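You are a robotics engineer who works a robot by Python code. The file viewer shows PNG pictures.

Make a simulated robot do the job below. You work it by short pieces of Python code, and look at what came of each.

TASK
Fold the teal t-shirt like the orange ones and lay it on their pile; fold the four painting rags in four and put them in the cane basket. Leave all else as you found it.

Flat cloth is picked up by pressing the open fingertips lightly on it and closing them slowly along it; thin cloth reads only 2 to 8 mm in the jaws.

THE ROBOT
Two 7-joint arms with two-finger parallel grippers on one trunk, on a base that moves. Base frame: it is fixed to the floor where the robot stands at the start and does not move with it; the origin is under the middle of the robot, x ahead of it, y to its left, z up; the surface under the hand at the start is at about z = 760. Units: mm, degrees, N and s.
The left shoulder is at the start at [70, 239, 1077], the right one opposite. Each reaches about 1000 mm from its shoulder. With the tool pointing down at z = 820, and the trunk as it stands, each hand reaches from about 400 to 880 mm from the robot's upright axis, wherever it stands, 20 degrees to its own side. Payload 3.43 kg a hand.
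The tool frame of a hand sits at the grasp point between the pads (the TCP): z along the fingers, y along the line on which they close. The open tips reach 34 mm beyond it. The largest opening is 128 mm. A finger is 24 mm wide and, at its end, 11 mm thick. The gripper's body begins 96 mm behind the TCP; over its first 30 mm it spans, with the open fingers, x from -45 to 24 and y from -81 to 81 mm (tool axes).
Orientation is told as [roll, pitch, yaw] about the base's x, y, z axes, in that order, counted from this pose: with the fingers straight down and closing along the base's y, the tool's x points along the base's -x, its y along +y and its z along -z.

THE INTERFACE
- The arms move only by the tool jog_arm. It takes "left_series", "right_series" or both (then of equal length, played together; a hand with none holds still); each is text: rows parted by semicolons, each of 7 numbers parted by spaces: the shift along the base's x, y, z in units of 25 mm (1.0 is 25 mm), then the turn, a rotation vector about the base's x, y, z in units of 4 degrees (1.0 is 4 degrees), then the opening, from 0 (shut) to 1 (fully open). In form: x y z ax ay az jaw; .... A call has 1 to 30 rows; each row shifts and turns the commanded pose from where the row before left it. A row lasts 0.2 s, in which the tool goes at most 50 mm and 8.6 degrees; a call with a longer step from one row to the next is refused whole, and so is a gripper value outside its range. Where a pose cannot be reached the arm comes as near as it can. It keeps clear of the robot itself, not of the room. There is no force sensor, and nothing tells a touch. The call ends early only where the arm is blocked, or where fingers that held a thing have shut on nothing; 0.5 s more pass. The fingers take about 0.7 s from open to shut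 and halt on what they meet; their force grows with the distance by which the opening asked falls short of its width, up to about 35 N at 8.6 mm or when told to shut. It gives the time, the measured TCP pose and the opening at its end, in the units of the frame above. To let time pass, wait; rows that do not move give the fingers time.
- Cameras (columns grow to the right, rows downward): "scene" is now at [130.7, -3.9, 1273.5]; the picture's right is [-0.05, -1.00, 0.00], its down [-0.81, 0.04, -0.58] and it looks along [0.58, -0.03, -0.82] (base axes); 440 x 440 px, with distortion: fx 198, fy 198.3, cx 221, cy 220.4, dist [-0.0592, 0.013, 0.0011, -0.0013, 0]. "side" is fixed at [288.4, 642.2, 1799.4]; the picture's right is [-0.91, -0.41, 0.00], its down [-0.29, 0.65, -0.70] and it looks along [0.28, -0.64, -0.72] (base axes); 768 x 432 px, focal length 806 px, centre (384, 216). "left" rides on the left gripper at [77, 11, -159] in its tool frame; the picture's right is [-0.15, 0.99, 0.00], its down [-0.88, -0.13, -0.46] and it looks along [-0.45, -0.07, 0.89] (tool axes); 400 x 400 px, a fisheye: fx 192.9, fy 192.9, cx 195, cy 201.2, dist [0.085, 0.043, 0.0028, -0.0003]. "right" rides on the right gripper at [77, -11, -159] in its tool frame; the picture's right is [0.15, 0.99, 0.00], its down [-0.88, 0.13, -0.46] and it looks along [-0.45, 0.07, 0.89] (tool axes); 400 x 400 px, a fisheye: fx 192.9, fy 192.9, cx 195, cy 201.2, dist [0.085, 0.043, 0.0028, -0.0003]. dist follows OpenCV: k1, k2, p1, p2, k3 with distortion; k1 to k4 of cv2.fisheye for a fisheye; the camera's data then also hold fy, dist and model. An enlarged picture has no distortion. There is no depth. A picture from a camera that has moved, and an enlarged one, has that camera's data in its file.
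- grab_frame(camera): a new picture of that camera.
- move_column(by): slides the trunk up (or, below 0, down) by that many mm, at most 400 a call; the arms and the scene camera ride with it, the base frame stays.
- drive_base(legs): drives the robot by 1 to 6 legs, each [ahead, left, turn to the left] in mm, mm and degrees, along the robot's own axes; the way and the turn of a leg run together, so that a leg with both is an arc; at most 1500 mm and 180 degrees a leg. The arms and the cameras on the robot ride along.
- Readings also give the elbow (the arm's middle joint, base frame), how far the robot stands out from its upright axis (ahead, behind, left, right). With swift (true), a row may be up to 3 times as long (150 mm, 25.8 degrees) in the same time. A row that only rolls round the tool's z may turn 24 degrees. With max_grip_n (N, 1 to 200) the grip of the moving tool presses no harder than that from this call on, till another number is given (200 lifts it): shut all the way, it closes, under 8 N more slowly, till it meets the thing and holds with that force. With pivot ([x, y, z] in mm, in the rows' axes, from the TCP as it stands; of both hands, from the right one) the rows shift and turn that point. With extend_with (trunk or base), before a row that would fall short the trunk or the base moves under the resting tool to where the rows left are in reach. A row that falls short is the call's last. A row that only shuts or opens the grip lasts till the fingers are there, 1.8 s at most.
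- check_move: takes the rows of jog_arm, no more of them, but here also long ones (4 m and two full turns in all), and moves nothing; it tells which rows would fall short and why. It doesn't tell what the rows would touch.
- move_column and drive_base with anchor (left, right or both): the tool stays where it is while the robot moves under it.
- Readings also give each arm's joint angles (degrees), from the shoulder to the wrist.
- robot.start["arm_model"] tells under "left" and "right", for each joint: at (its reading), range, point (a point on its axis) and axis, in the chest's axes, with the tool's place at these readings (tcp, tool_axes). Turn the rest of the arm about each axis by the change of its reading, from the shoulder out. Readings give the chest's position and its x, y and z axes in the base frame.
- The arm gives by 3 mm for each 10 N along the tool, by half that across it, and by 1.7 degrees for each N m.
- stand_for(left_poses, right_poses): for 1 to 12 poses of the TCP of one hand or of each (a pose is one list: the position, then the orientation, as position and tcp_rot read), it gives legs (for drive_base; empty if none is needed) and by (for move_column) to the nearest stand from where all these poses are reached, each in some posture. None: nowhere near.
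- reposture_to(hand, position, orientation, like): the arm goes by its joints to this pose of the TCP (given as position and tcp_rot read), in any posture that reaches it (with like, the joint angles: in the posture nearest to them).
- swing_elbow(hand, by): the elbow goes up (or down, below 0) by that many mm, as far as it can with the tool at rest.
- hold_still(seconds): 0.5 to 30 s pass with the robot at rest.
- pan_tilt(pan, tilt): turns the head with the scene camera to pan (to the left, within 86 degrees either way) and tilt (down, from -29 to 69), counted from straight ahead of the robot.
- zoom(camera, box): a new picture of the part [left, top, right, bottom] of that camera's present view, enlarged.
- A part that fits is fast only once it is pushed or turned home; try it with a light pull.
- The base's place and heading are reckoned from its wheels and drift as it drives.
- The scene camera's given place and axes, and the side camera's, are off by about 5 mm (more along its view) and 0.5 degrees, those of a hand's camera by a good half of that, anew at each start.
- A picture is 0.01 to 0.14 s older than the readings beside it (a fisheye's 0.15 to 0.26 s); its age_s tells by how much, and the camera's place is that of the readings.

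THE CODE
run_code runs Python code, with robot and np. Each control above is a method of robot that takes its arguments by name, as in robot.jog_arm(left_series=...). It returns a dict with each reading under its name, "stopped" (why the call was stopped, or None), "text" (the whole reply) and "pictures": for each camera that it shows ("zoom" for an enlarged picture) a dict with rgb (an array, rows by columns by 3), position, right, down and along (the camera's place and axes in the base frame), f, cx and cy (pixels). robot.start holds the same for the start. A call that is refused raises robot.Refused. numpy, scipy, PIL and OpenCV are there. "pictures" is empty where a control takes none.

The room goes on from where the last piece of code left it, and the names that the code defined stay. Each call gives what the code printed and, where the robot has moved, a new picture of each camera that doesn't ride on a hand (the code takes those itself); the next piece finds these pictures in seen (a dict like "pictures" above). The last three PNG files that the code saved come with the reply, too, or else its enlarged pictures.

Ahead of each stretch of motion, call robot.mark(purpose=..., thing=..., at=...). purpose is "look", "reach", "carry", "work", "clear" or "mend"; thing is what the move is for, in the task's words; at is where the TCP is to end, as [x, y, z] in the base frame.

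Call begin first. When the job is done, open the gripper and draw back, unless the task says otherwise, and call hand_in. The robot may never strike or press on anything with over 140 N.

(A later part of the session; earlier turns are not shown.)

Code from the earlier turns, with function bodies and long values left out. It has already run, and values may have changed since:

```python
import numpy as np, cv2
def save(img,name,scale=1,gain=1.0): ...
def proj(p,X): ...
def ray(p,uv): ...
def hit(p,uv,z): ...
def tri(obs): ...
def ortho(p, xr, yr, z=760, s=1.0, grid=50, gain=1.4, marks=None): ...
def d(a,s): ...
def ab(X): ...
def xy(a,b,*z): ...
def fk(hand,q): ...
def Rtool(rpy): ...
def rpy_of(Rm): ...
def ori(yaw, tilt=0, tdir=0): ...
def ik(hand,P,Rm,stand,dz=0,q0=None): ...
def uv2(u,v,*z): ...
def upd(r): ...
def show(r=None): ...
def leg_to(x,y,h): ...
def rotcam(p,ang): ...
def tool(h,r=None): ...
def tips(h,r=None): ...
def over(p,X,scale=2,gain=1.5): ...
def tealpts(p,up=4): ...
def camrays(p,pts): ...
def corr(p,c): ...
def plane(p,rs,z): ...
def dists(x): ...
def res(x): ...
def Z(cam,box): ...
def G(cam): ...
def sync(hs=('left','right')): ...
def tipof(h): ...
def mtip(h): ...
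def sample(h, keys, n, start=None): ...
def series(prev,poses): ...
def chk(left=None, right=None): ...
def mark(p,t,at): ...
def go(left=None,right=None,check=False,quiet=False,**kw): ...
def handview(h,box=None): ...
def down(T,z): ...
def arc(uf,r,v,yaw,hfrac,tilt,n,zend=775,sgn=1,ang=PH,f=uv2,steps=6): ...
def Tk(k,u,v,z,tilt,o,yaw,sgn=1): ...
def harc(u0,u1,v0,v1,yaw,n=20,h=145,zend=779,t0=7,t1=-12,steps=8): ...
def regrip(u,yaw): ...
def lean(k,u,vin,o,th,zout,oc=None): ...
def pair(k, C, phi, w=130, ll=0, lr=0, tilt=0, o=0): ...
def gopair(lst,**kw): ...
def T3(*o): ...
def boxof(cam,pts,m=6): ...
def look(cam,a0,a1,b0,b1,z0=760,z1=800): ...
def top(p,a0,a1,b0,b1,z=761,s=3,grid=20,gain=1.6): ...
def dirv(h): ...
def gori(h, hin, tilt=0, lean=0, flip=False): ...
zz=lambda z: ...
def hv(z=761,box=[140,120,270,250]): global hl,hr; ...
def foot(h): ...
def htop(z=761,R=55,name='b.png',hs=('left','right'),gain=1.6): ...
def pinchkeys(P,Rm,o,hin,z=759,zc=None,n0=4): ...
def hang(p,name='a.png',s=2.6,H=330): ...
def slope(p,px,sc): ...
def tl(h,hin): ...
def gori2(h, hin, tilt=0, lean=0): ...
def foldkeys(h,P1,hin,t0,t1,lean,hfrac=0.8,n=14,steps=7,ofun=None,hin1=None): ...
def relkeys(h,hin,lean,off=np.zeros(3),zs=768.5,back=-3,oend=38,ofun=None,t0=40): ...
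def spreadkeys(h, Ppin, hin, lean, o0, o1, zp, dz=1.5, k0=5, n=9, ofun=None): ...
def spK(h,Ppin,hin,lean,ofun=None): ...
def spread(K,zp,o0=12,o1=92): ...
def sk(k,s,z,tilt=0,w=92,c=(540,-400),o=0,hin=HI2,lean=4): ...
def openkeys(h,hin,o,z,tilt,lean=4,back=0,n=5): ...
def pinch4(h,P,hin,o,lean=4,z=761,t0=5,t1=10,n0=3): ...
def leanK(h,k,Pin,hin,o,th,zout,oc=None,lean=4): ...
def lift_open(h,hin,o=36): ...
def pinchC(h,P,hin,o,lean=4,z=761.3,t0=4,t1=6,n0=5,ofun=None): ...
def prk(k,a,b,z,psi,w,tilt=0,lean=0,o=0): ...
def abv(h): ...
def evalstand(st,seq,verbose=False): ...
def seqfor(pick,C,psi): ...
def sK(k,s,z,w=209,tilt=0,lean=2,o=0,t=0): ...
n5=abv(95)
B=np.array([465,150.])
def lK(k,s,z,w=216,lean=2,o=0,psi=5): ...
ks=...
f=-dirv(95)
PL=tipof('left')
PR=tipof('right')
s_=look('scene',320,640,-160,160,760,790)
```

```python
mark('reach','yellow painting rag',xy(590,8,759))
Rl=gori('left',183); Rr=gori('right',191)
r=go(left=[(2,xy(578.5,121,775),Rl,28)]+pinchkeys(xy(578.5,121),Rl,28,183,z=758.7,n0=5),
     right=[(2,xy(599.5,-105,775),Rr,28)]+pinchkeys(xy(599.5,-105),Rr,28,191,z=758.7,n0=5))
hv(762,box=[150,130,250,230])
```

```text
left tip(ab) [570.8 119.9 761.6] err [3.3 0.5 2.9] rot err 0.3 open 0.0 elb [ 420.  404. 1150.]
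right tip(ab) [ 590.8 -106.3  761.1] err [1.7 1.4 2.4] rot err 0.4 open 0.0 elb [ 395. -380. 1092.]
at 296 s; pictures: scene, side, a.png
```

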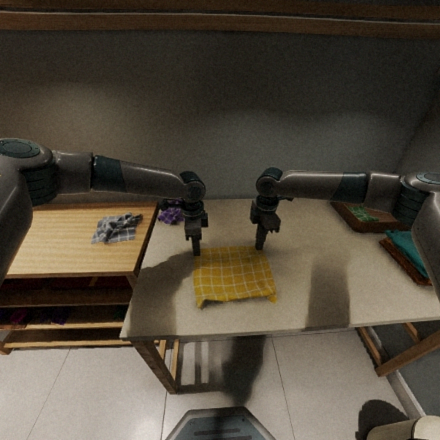

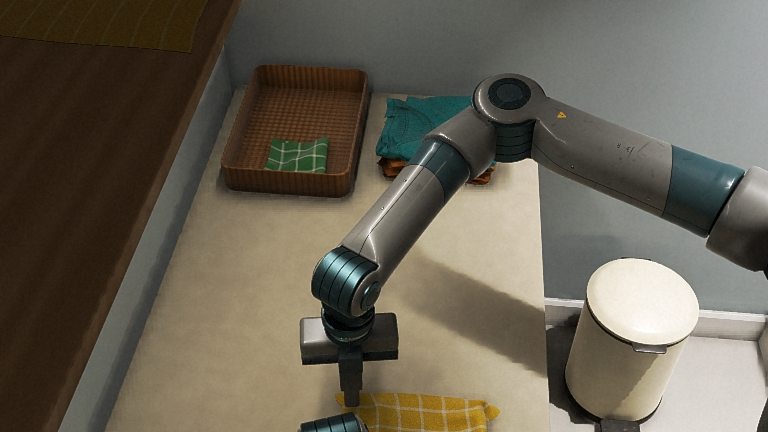

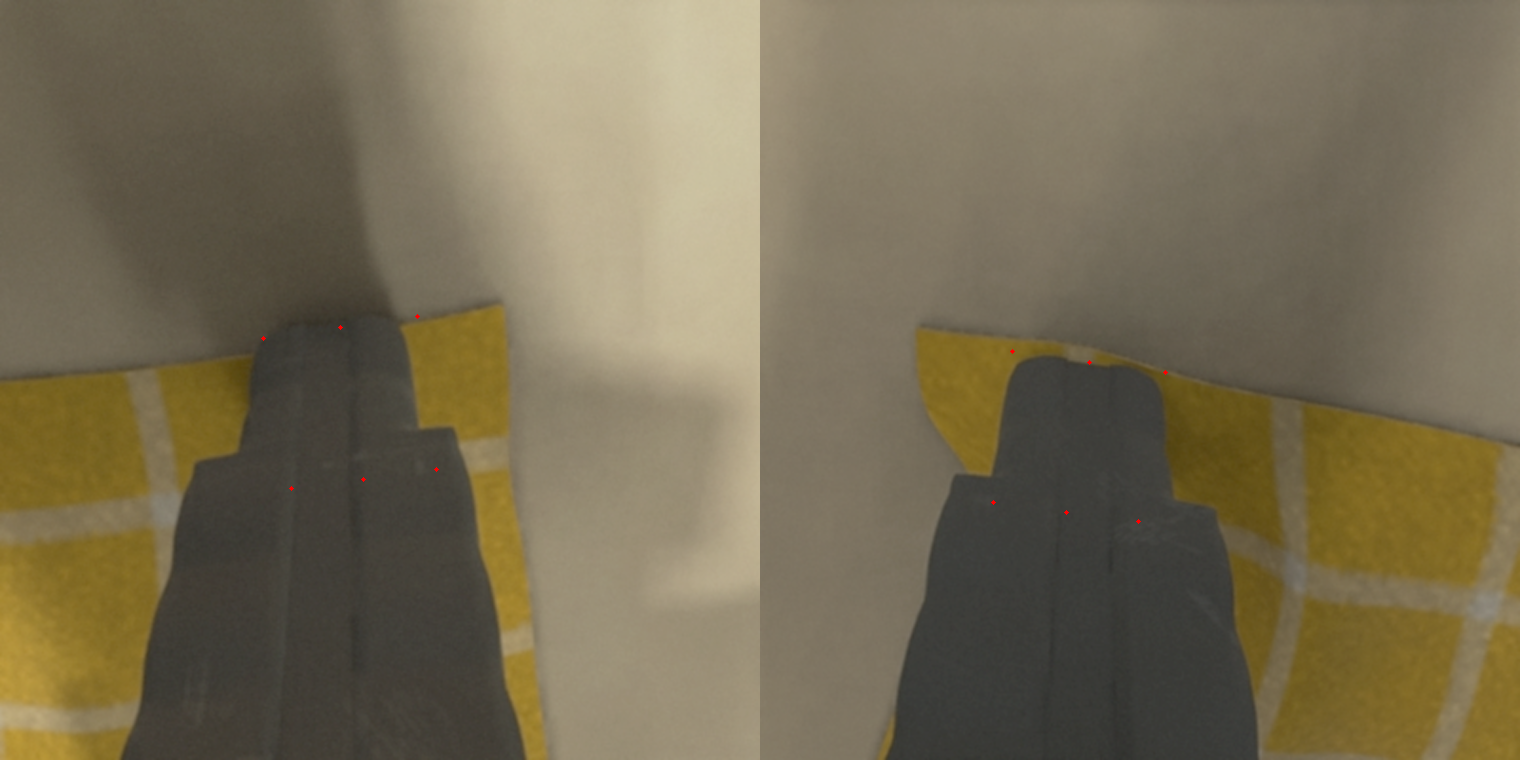

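```python
import linecache,re
ks_=sorted([k for k in linecache.cache if re.match(r'code\d+$',k)],key=lambda s:int(s[4:]))
print(ks_[0],ks_[-1],len(ks_))
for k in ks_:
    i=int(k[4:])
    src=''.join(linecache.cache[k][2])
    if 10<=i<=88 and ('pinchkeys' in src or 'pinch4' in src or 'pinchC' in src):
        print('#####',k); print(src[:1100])
print(tl('left',183),tl('right',191))
```

```text
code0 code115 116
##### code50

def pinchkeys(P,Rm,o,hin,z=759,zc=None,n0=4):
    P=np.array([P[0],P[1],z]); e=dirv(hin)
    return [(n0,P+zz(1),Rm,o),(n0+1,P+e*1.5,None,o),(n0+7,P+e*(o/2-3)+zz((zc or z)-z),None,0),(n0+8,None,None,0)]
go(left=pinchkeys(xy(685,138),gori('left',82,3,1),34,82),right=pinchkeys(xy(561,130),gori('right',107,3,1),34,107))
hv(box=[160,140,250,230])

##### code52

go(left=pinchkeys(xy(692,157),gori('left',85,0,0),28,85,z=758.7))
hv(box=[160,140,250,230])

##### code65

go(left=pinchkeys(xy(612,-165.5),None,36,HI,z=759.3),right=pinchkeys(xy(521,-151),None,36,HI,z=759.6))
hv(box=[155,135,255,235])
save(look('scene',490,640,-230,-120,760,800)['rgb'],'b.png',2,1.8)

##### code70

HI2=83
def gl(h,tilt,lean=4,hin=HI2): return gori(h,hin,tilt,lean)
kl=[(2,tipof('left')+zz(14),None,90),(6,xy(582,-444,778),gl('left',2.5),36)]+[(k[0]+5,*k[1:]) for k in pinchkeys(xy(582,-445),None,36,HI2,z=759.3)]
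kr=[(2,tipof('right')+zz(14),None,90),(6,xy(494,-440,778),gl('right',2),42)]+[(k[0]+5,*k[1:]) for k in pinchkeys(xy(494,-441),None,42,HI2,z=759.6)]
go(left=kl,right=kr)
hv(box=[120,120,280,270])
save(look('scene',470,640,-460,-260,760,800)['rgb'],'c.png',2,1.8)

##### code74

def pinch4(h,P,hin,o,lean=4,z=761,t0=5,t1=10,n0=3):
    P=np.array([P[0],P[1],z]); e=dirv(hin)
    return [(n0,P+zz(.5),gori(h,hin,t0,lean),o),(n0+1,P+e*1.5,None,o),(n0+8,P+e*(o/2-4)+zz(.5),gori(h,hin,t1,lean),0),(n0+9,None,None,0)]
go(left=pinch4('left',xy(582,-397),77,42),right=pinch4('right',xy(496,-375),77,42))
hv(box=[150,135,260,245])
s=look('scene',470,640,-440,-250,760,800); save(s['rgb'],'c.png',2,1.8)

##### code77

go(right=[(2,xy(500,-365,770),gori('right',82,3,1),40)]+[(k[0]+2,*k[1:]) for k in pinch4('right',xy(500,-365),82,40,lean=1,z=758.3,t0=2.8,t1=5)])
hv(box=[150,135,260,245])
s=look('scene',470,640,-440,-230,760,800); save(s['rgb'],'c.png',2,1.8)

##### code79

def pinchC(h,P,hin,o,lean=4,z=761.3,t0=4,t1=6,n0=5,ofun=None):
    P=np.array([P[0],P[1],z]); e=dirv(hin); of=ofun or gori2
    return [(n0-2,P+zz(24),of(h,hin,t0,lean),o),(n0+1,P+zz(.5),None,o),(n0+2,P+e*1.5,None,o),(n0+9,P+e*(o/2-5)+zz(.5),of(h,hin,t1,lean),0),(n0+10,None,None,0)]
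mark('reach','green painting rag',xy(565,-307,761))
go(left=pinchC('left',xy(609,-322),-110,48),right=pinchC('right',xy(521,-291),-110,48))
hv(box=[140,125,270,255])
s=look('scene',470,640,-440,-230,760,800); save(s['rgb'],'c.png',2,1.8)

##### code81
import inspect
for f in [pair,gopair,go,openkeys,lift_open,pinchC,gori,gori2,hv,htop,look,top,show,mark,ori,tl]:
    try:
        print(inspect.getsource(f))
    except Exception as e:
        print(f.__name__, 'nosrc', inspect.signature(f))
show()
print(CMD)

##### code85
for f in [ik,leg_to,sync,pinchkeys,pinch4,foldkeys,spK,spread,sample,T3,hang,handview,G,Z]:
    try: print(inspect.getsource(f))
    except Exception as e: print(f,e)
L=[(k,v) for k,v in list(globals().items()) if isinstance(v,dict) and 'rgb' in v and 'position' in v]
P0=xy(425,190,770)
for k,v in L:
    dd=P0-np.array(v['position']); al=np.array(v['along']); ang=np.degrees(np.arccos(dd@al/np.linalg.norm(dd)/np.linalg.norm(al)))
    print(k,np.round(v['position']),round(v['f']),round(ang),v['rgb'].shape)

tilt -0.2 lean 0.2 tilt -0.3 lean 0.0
at 296 s; pictures: none, as the robot has not moved
```

```python
hv(762,box=[130,100,280,250]); htop(762,R=50)
```

```text
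at 296 s; pictures: a.png, b.png
```

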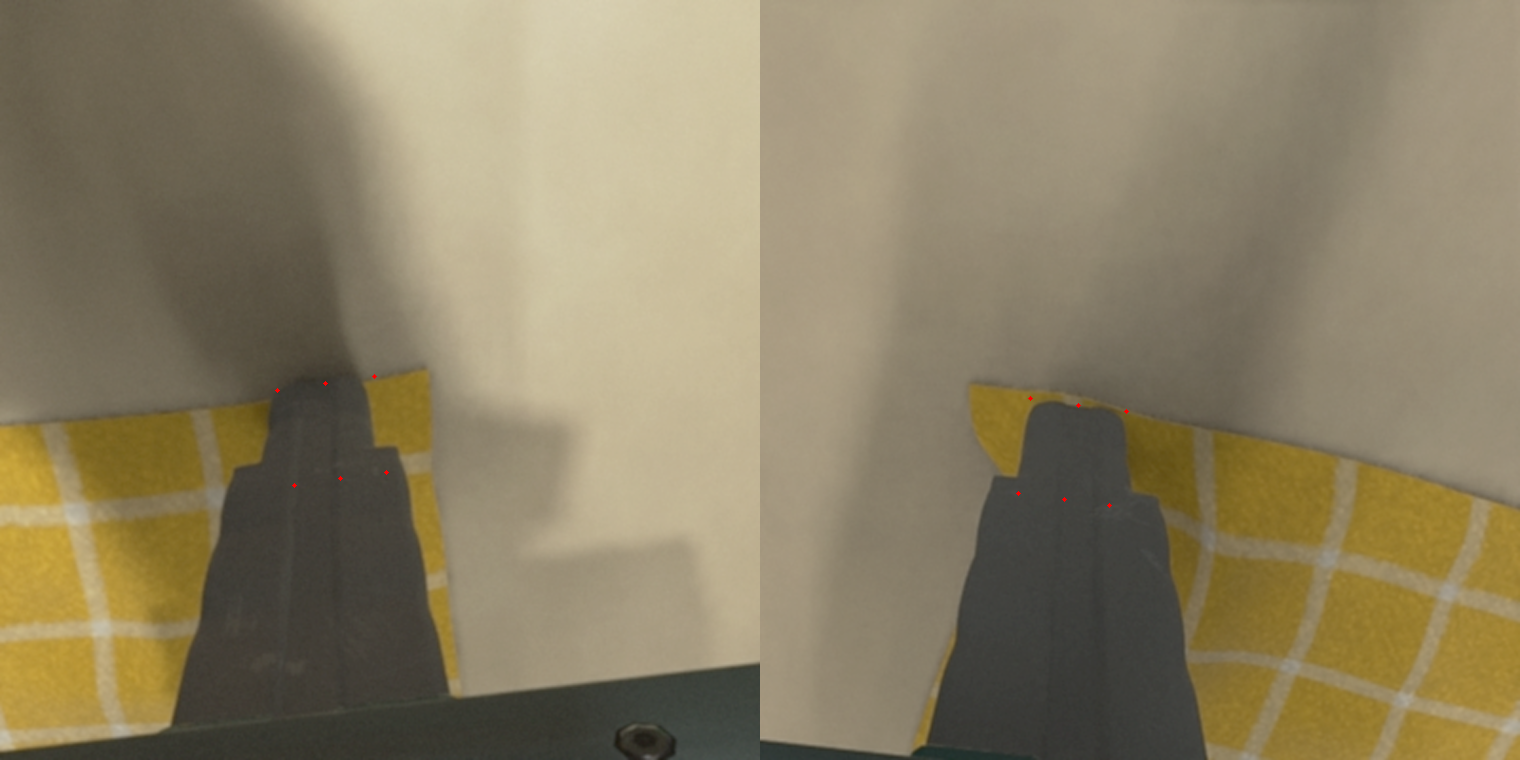

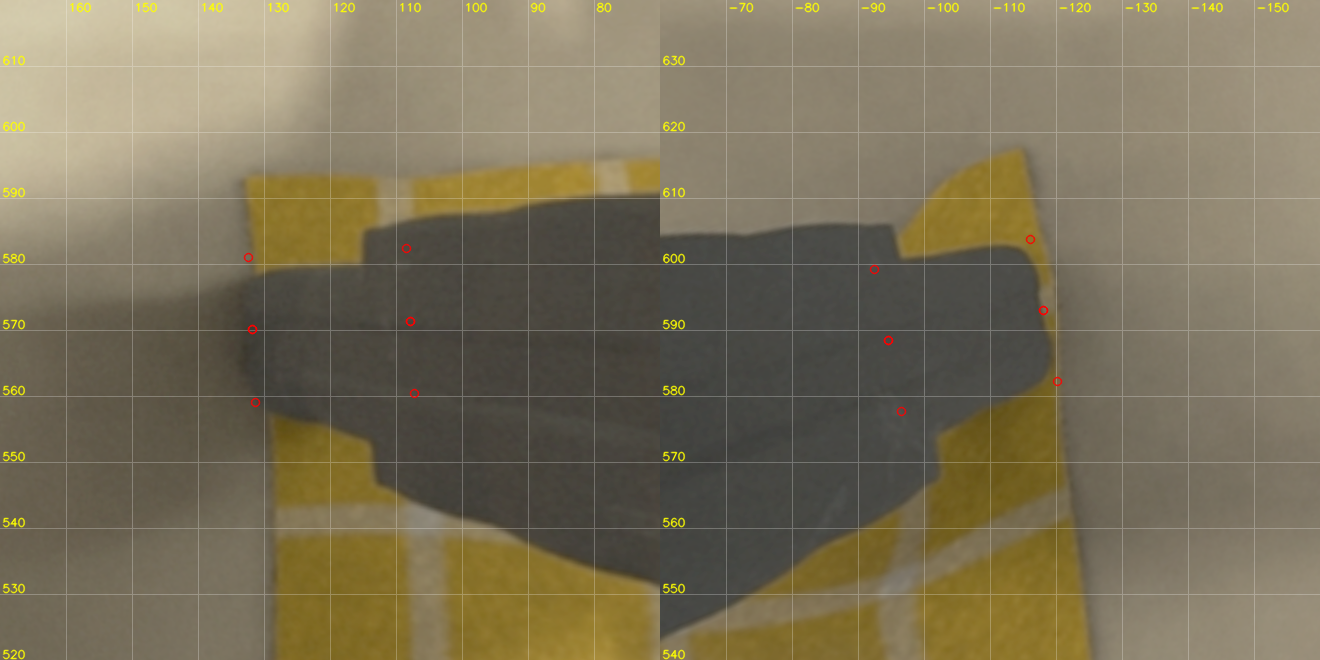

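```python
def pinchS(h,P,hin,o=32,tilt=0.7,lean=0,z=758.5,n0=5,shift=4,nc=7,ofun=None):
    P=np.array([P[0],P[1],z]); e=dirv(hin); Rm=(ofun or gori)(h,hin,tilt,lean)
    return [(n0,P+zz(1),Rm,o),(n0+1,P,None,o),(n0+1+nc,P+e*shift,None,0),(n0+2+nc,None,None,0)]
mark('mend','yellow painting rag',xy(582,7,759))
r=go(left=[(2,tipof('left')+zz(13),None,0),(4,xy(569.5,120.5,771),None,32)]+pinchS('left',xy(569.5,120.5),183,n0=7),
     right=[(2,tipof('right')+zz(13),None,0),(4,xy(591,-107,771),None,32)]+pinchS('right',xy(591,-107),190,n0=7))
hv(762,box=[150,130,250,230]); print(tl('left',183),tl('right',190))
```

```text
left tip(ab) [569.6 119.7 761.7] err [4.1 0.8 3.2] rot err 0.4 open 8.2 elb [ 420.  401. 1151.]
right tip(ab) [ 588.9 -106.7  761.1] err [1.4 1.6 2.6] rot err 0.5 open 2.4 elb [ 395. -380. 1090.]
tilt 0.3 lean 0.0 tilt 0.2 lean -0.0
at 305 s; pictures: scene, side, a.png
```

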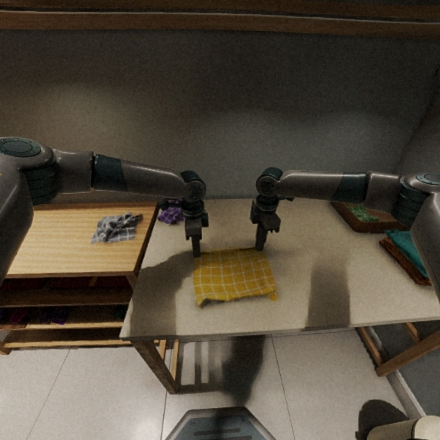

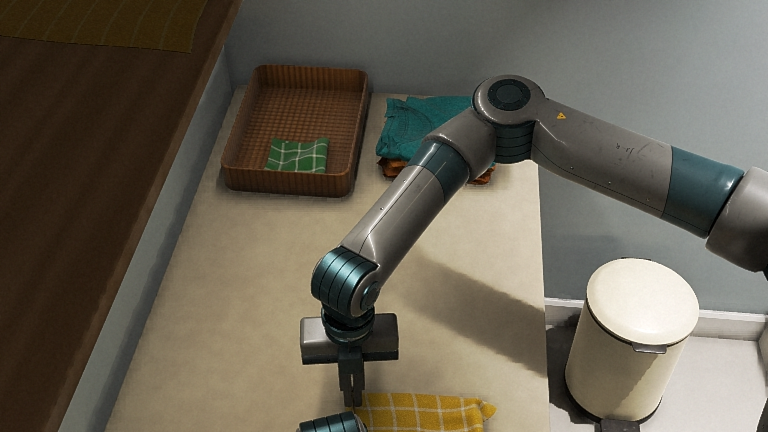

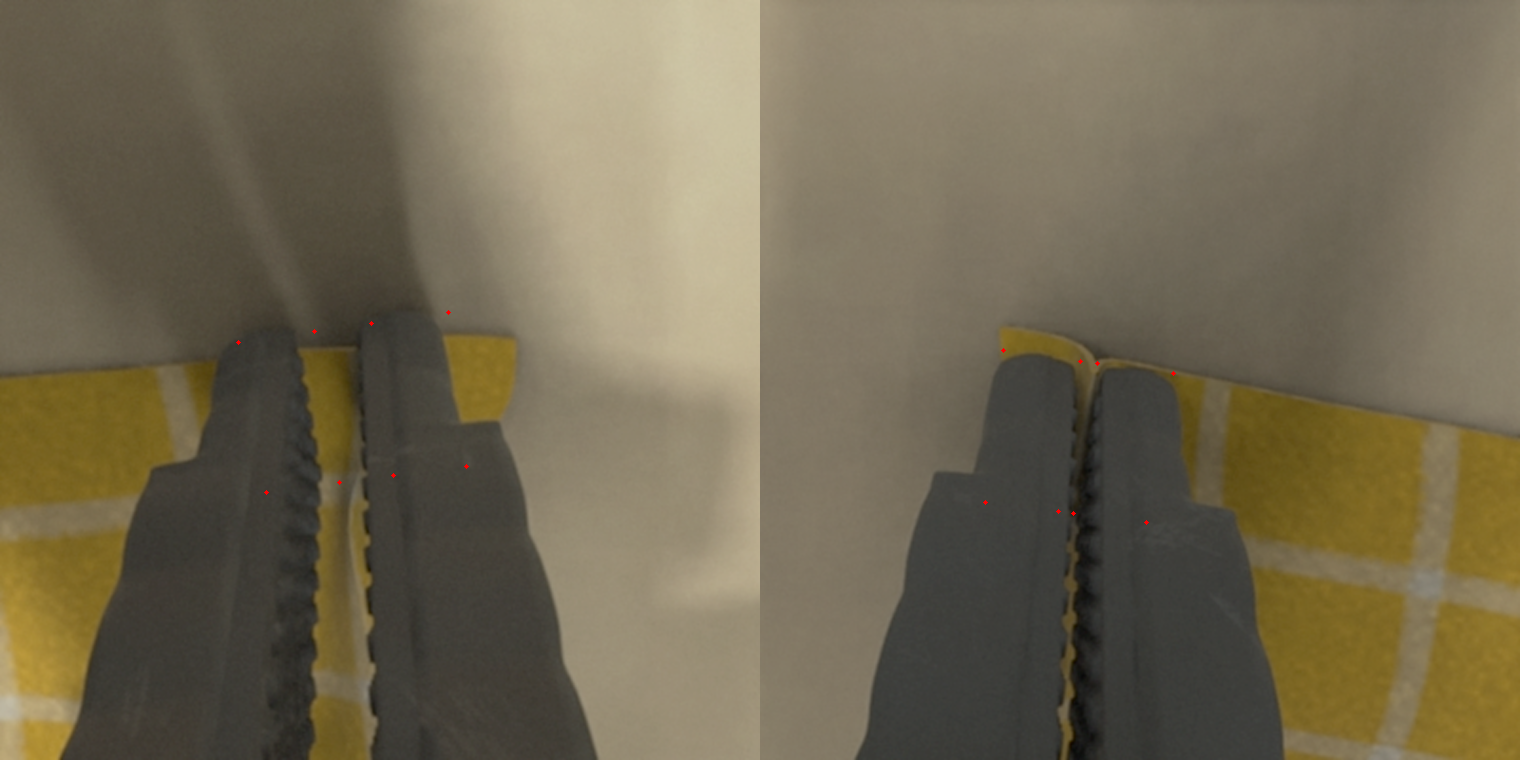

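```python
r=robot.grab_frame(camera='left'); print({k:v for k,v in r.items() if 'open' in k or k=='t'})
hv(762,box=[165,140,235,210])
zs=look('scene',550,610,80,150,760,790); save(zs['rgb'],'b.png',scale=2,gain=2)
```

```text
{}
at 305 s; pictures: a.png, b.png
```

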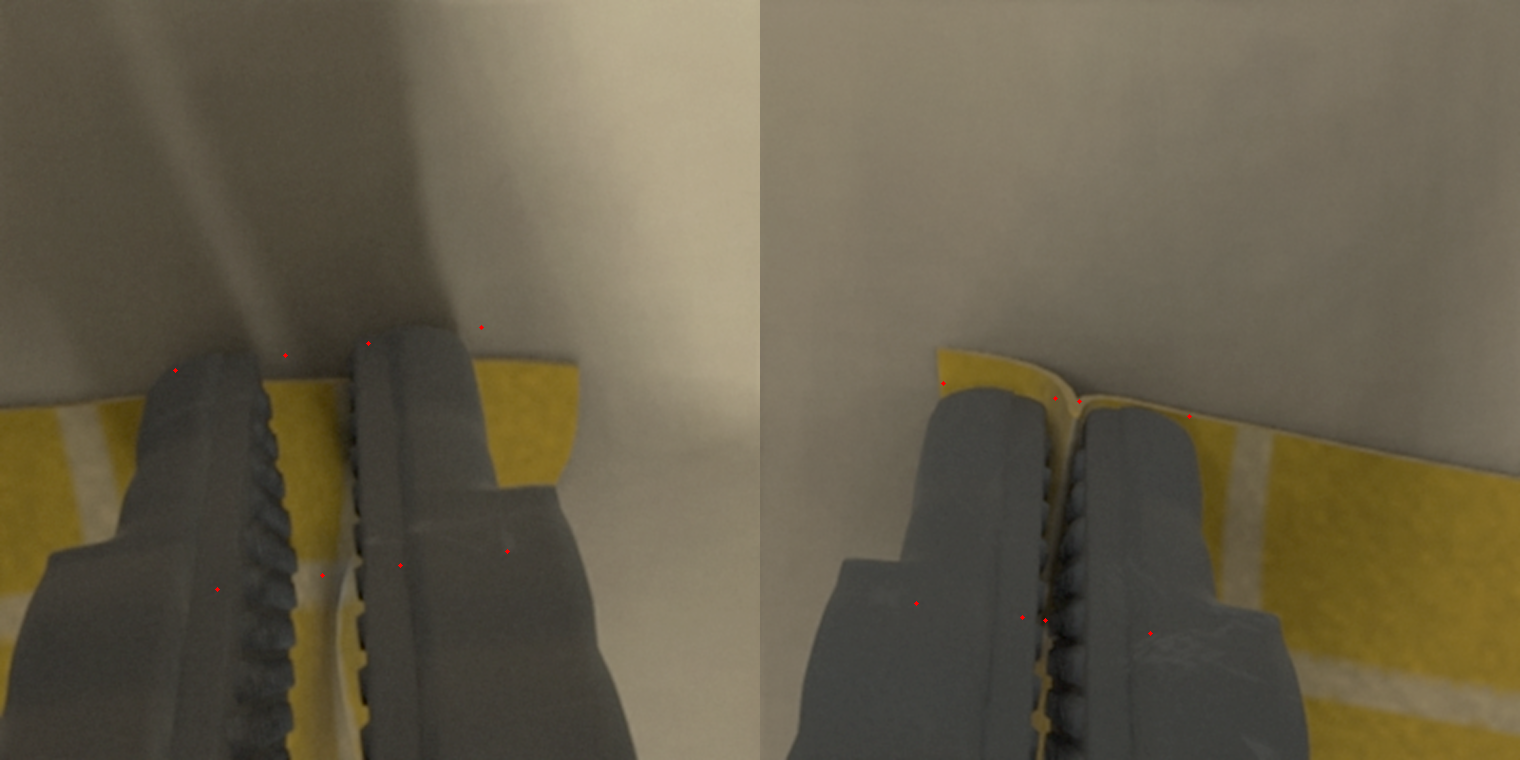

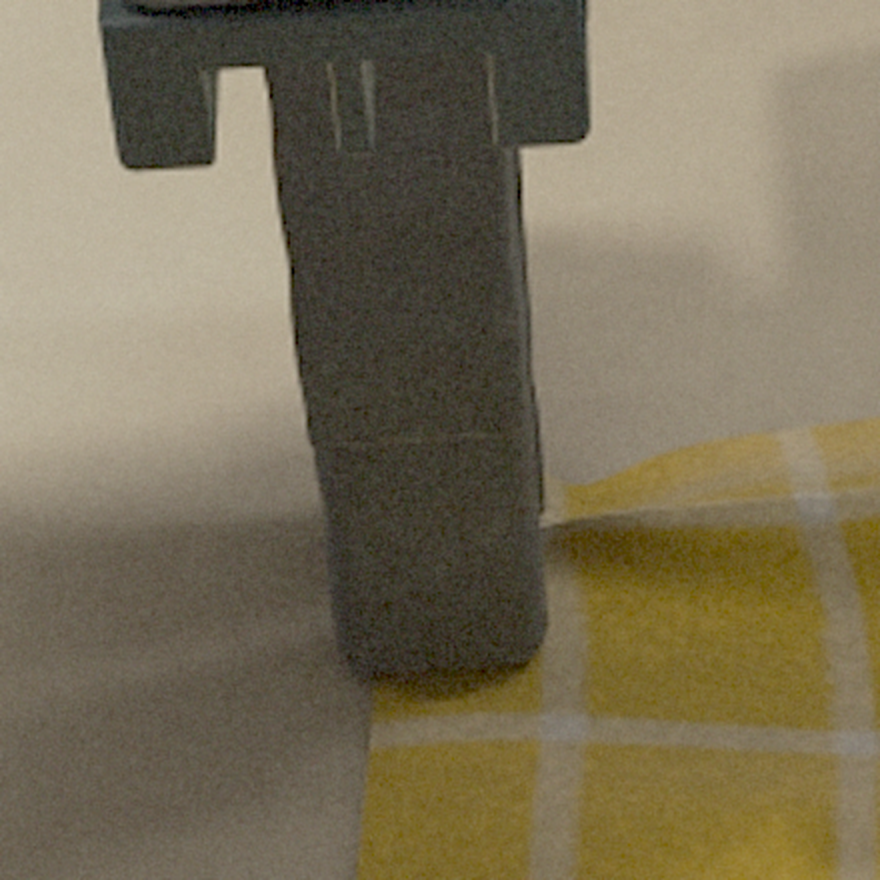

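```python
mark('mend','yellow painting rag',xy(566,113,759))
r=go(left=[(2,xy(567,120,764),None,30),(4,xy(569,114,766),None,34)]+pinchS('left',xy(569,113.5),183,o=34,n0=6,shift=3))
hv(762,box=[150,130,250,230])
```

```text
left tip(ab) [569.6 112.8 761.7] err [3.6 0.6 3.2] rot err 0.4 open 2.2 elb [ 422.  396. 1149.]
at 309 s; pictures: scene, side, a.png
```

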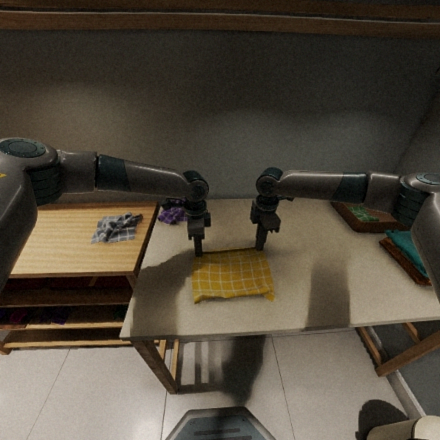

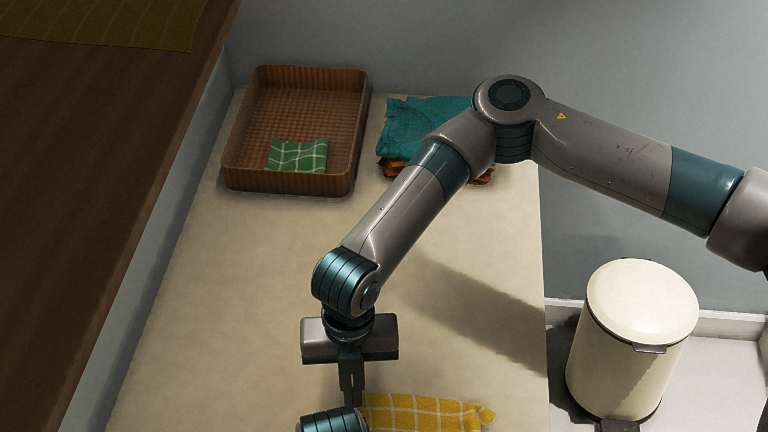

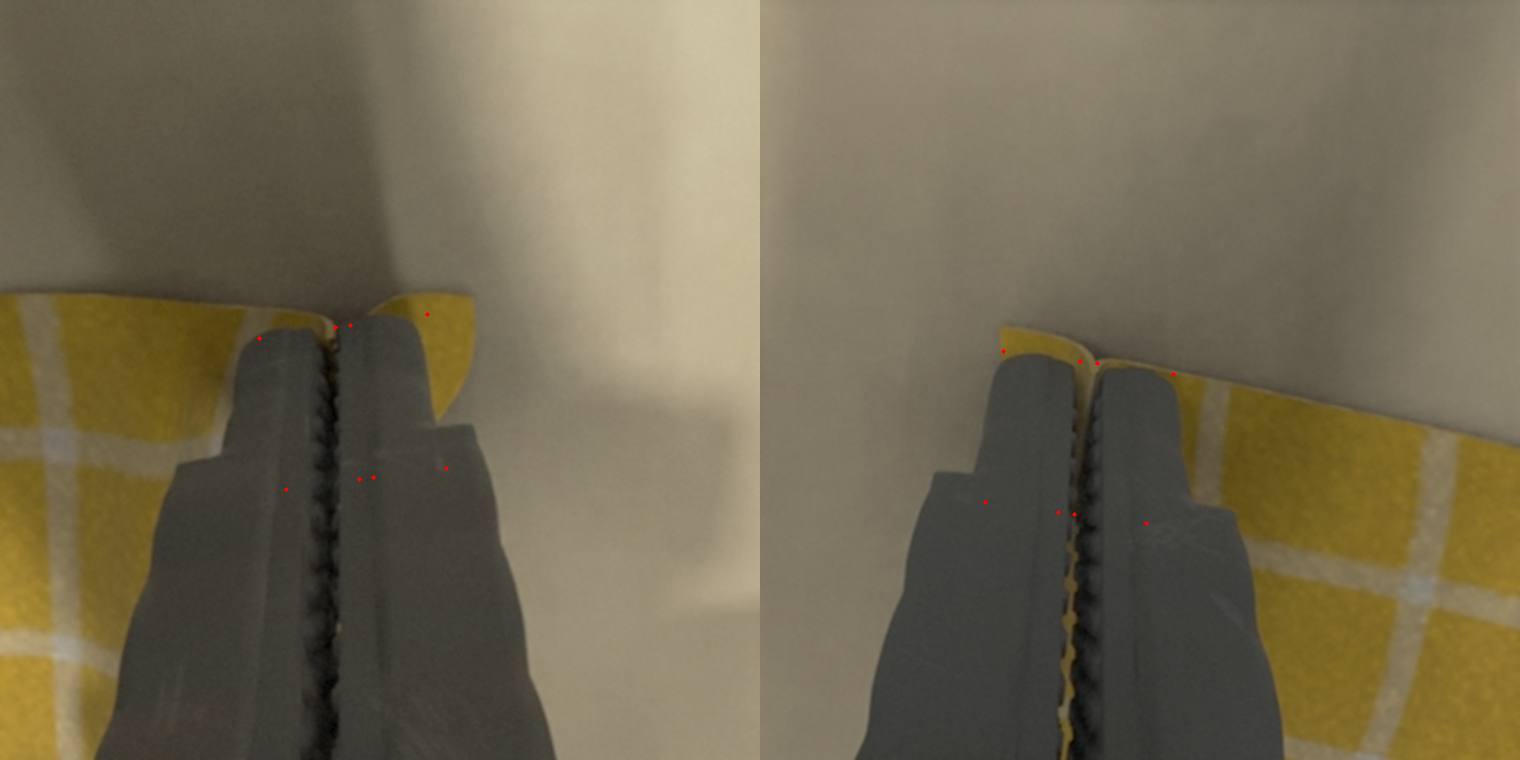

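```python
mark('mend','yellow painting rag',xy(680,0,776))
gopair([prk(2,584,3,770,94.5,220),prk(12,680,-2,777,92,220)])
s_=look('scene',360,700,-160,160,760,790); save(top(s_,360,710,-170,170,z=762,s=2.6,gain=1.7),'b.png')
```

```text
left tip(ab) [677.5 107.2 776.9] err [ 1.5 -0.3 -0.1] rot err 0.2 open 2.2 elb [ 434.  336. 1125.]
right tip(ab) [ 683.7 -111.8  776.2] err [-0.2  0.1 -0.8] rot err 0.4 open 2.3 elb [ 419. -325. 1089.]
at 312 s; pictures: scene, side, b.png
```

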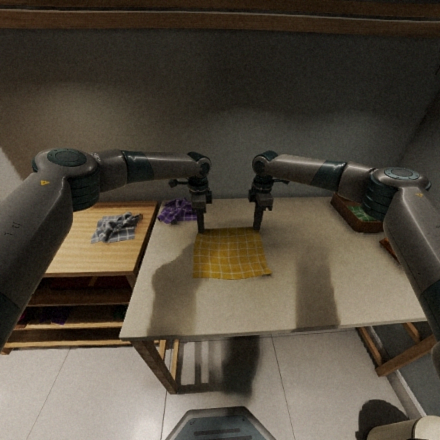

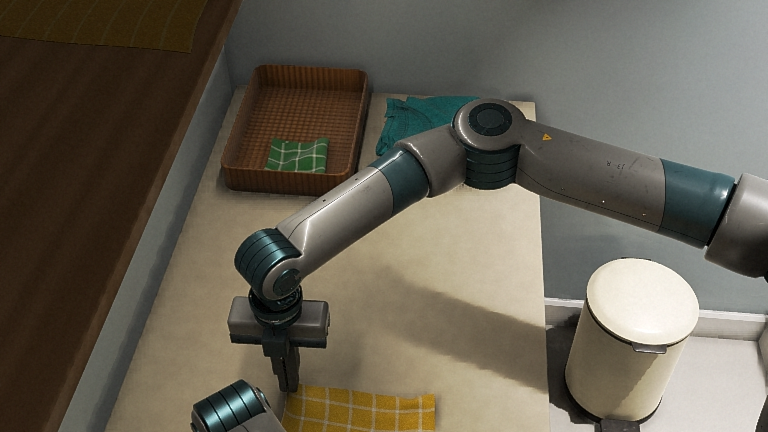

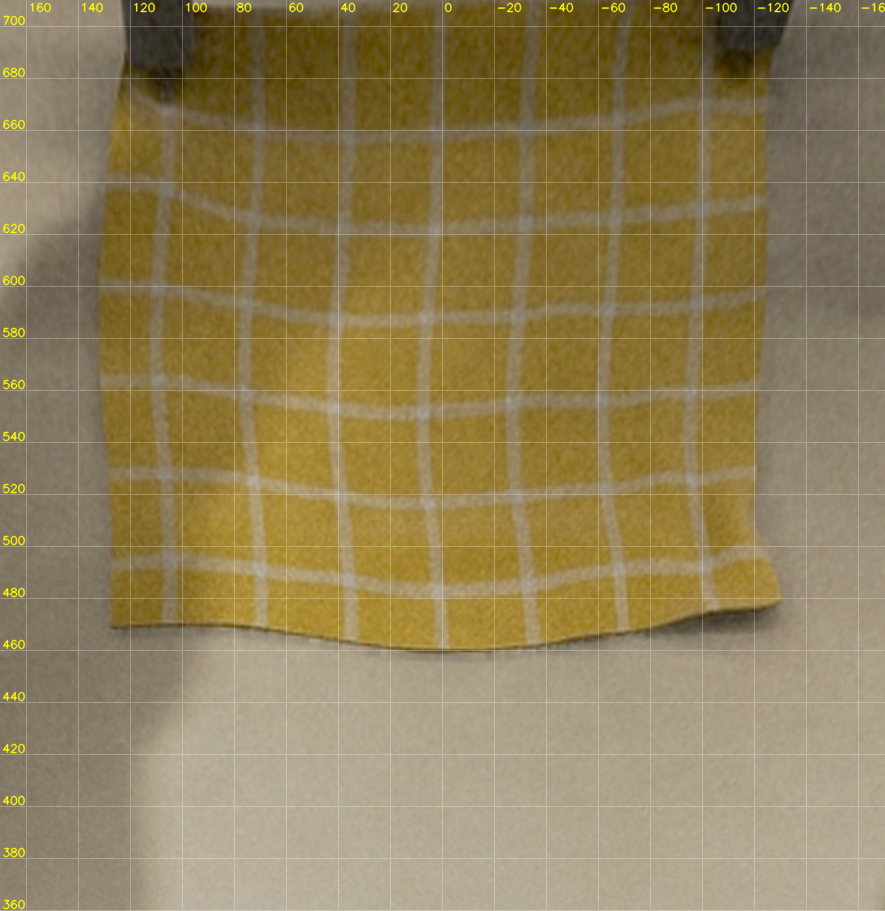

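```python
mark('work','yellow painting rag',xy(665,0,1000))
gopair([prk(4,672,-2,880,91,220),prk(9,668,-2,1003,90,220)])
s_=look('scene',620,700,-160,160,760,1020); hang(s_,'c.png')
hv(900,box=[130,110,270,250])
```

```text
left tip(ab) [ 669.8  106.8 1002.7] err [ 2.1 -0.6 -0.3] rot err 0.1 open 2.2 elb [ 406.  323. 1240.]
right tip(ab) [ 668.8 -112.4 1002. ] err [ 0.9 -0.1 -1. ] rot err 0.2 open 2.3 elb [ 400. -315. 1208.]
w 219.15869800181852
at 315 s; pictures: scene, side, c.png, a.png
```

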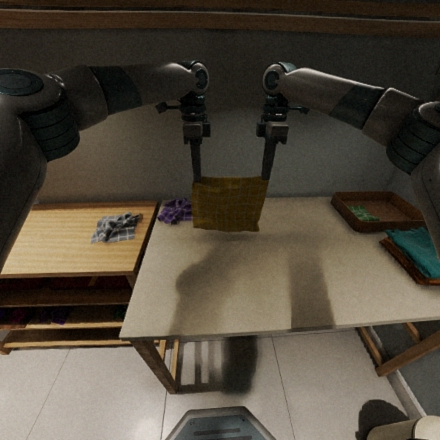

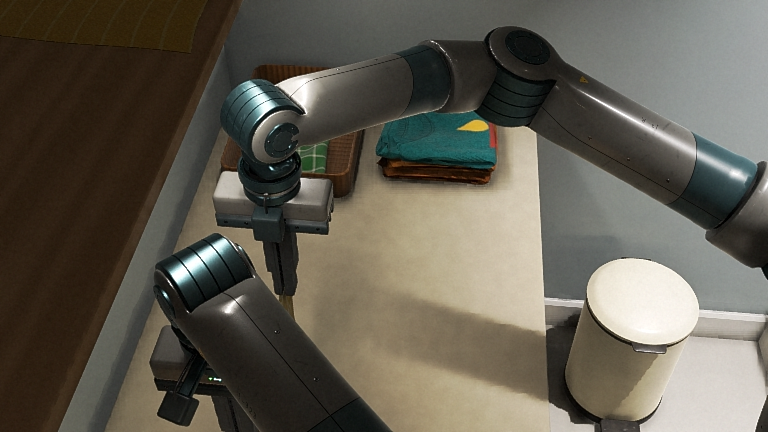

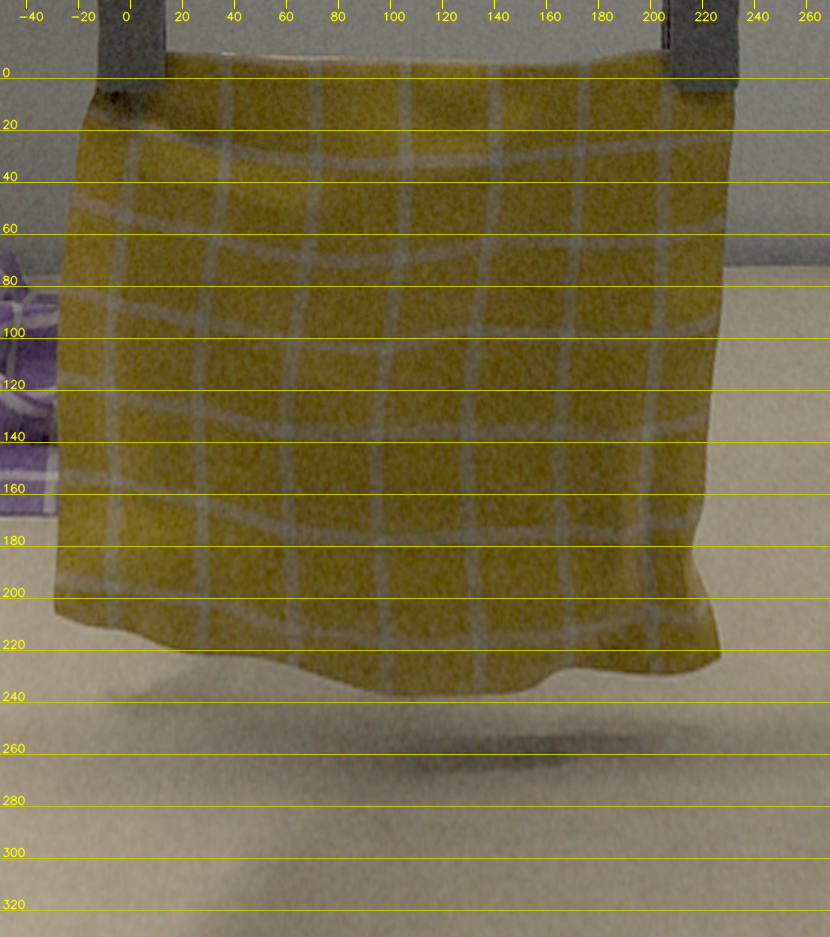

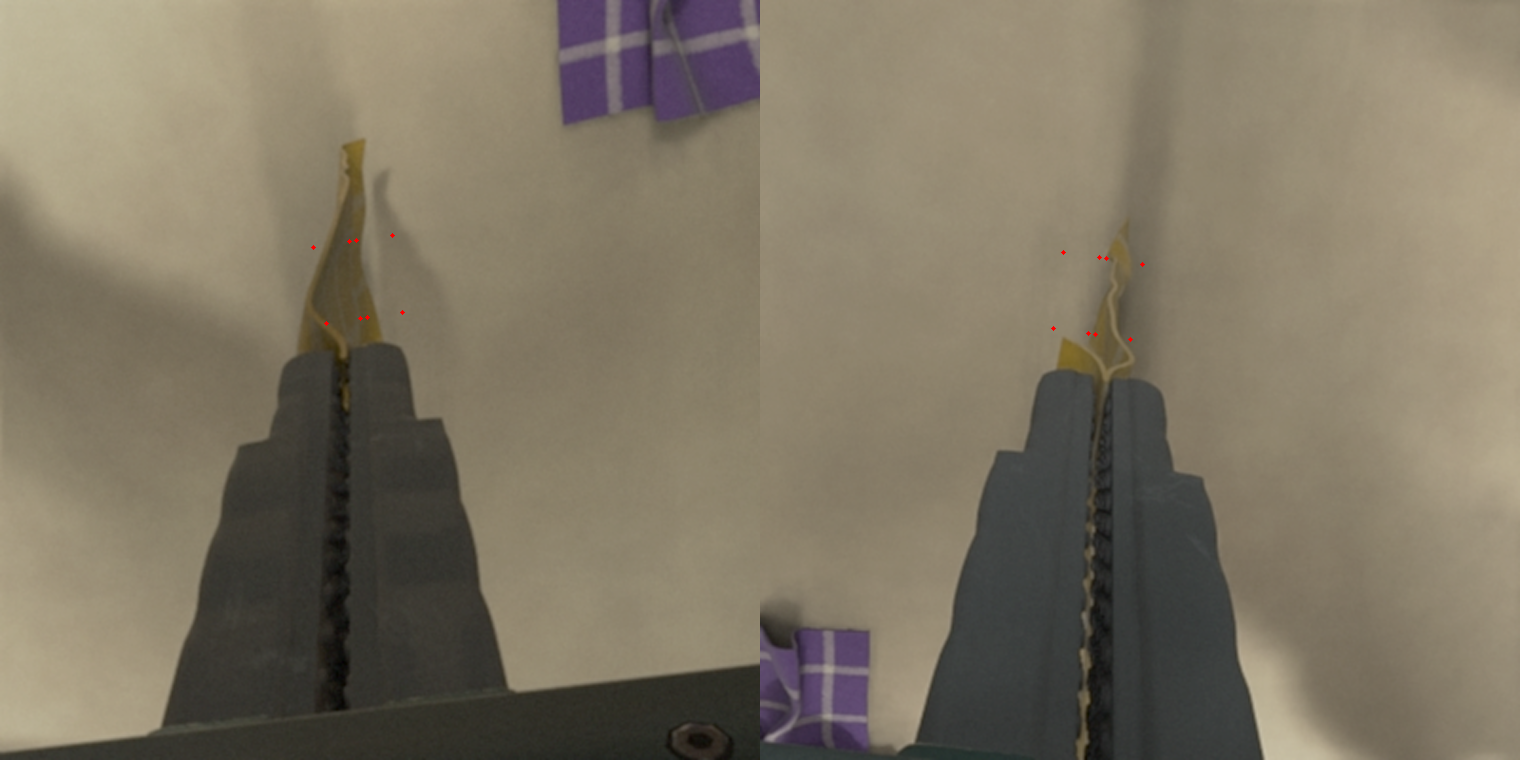

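```python
mark('work','yellow painting rag',xy(510,-2,858))
gopair([prk(3,648,-2,982,90,220),prk(6,613,-2,952,90,220),prk(10,563,-2,906,90,220),prk(14,512,-2,856,90,220)])
hl=look('left',500,690,40,180,760,770); hr=look('right',500,690,-180,-40,760,770)
save(np.hstack([top(hl,480,690,30,190,z=762,s=3.5,grid=10),top(hr,480,690,-190,-30,z=762,s=3.5,grid=10)]),'a.png')
s_=look('scene',480,700,-160,160,760,860); save(s_['rgb'],'b.png',scale=2,gain=1.7)
```

```text
left tip(ab) [513.4 107.2 855.8] err [ 1.5 -0.3 -0.2] rot err 0.1 open 2.2 elb [ 399.  416. 1215.]
right tip(ab) [ 512.6 -112.   855.8] err [ 0.6  0.2 -0.2] rot err 0.2 open 2.3 elb [ 365. -419. 1148.]
at 319 s; pictures: scene, side, a.png, b.png
```

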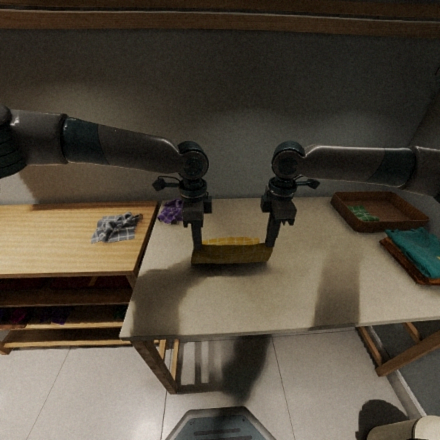

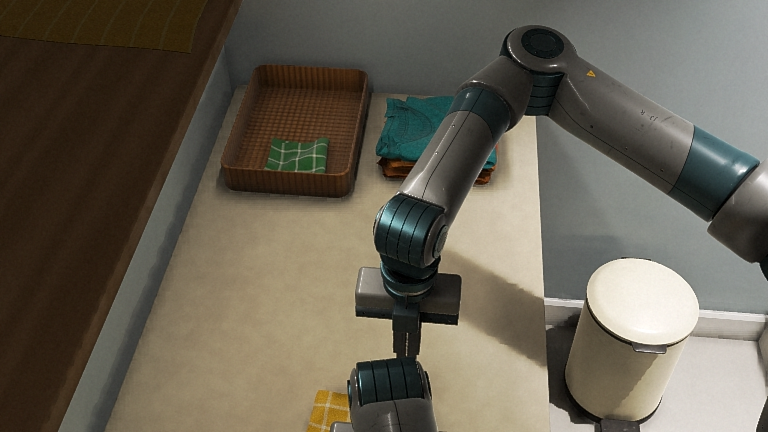

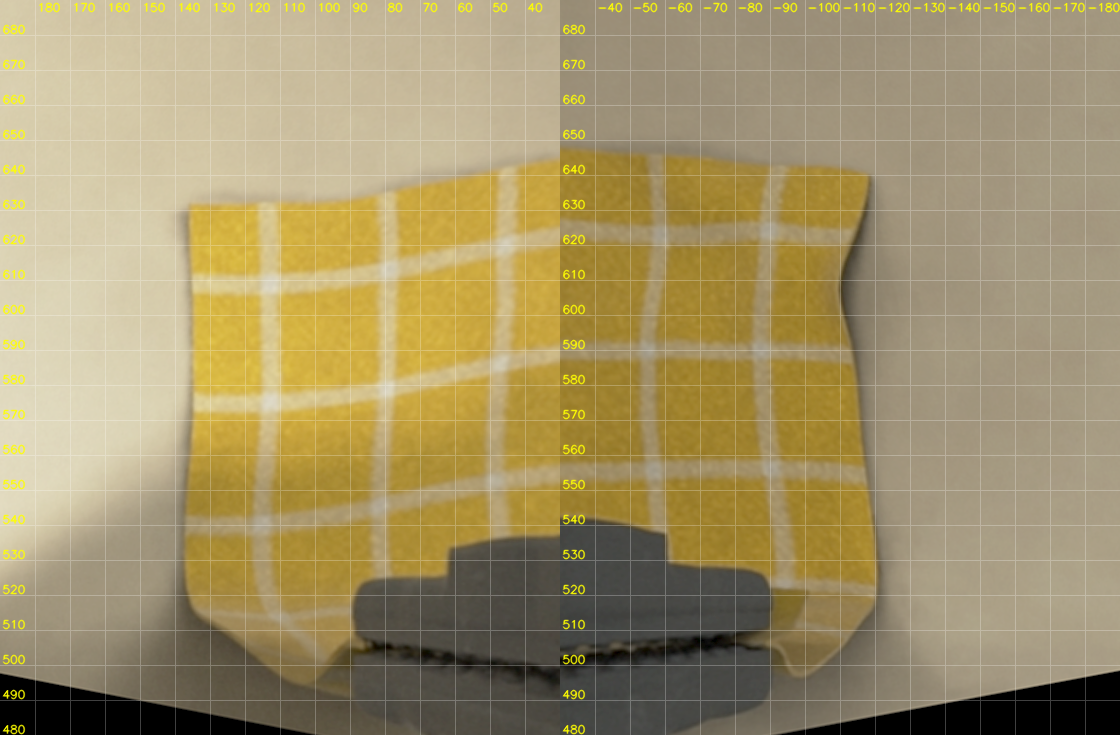

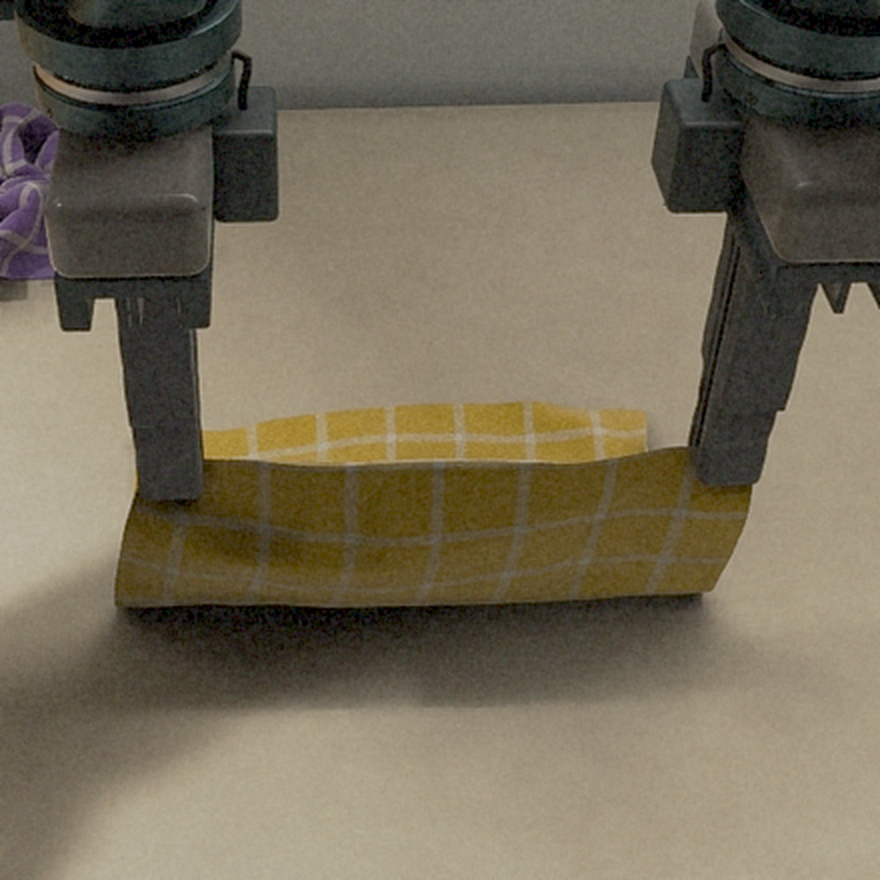

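```python
mark('work','yellow painting rag',xy(595,5,768))
ps=94.2
gopair([prk(3,540,0,850,91,220),prk(7,582,4,815,93,220),prk(10,599,5.5,785,ps,220),prk(13,594,5.5,768.5,ps,220)])
hv(763,box=[130,100,280,250]); htop(763,R=55)
```

```text
left tip(ab) [587.2 114.1 770.7] err [ 1.6 -0.6  2.2] rot err 0.3 open 2.2 elb [ 423.  392. 1149.]
right tip(ab) [ 602.2 -104.2  770.7] err [0.2 0.  2.2] rot err 0.2 open 2.3 elb [ 399. -371. 1095.]
at 322 s; pictures: scene, side, a.png, b.png
```

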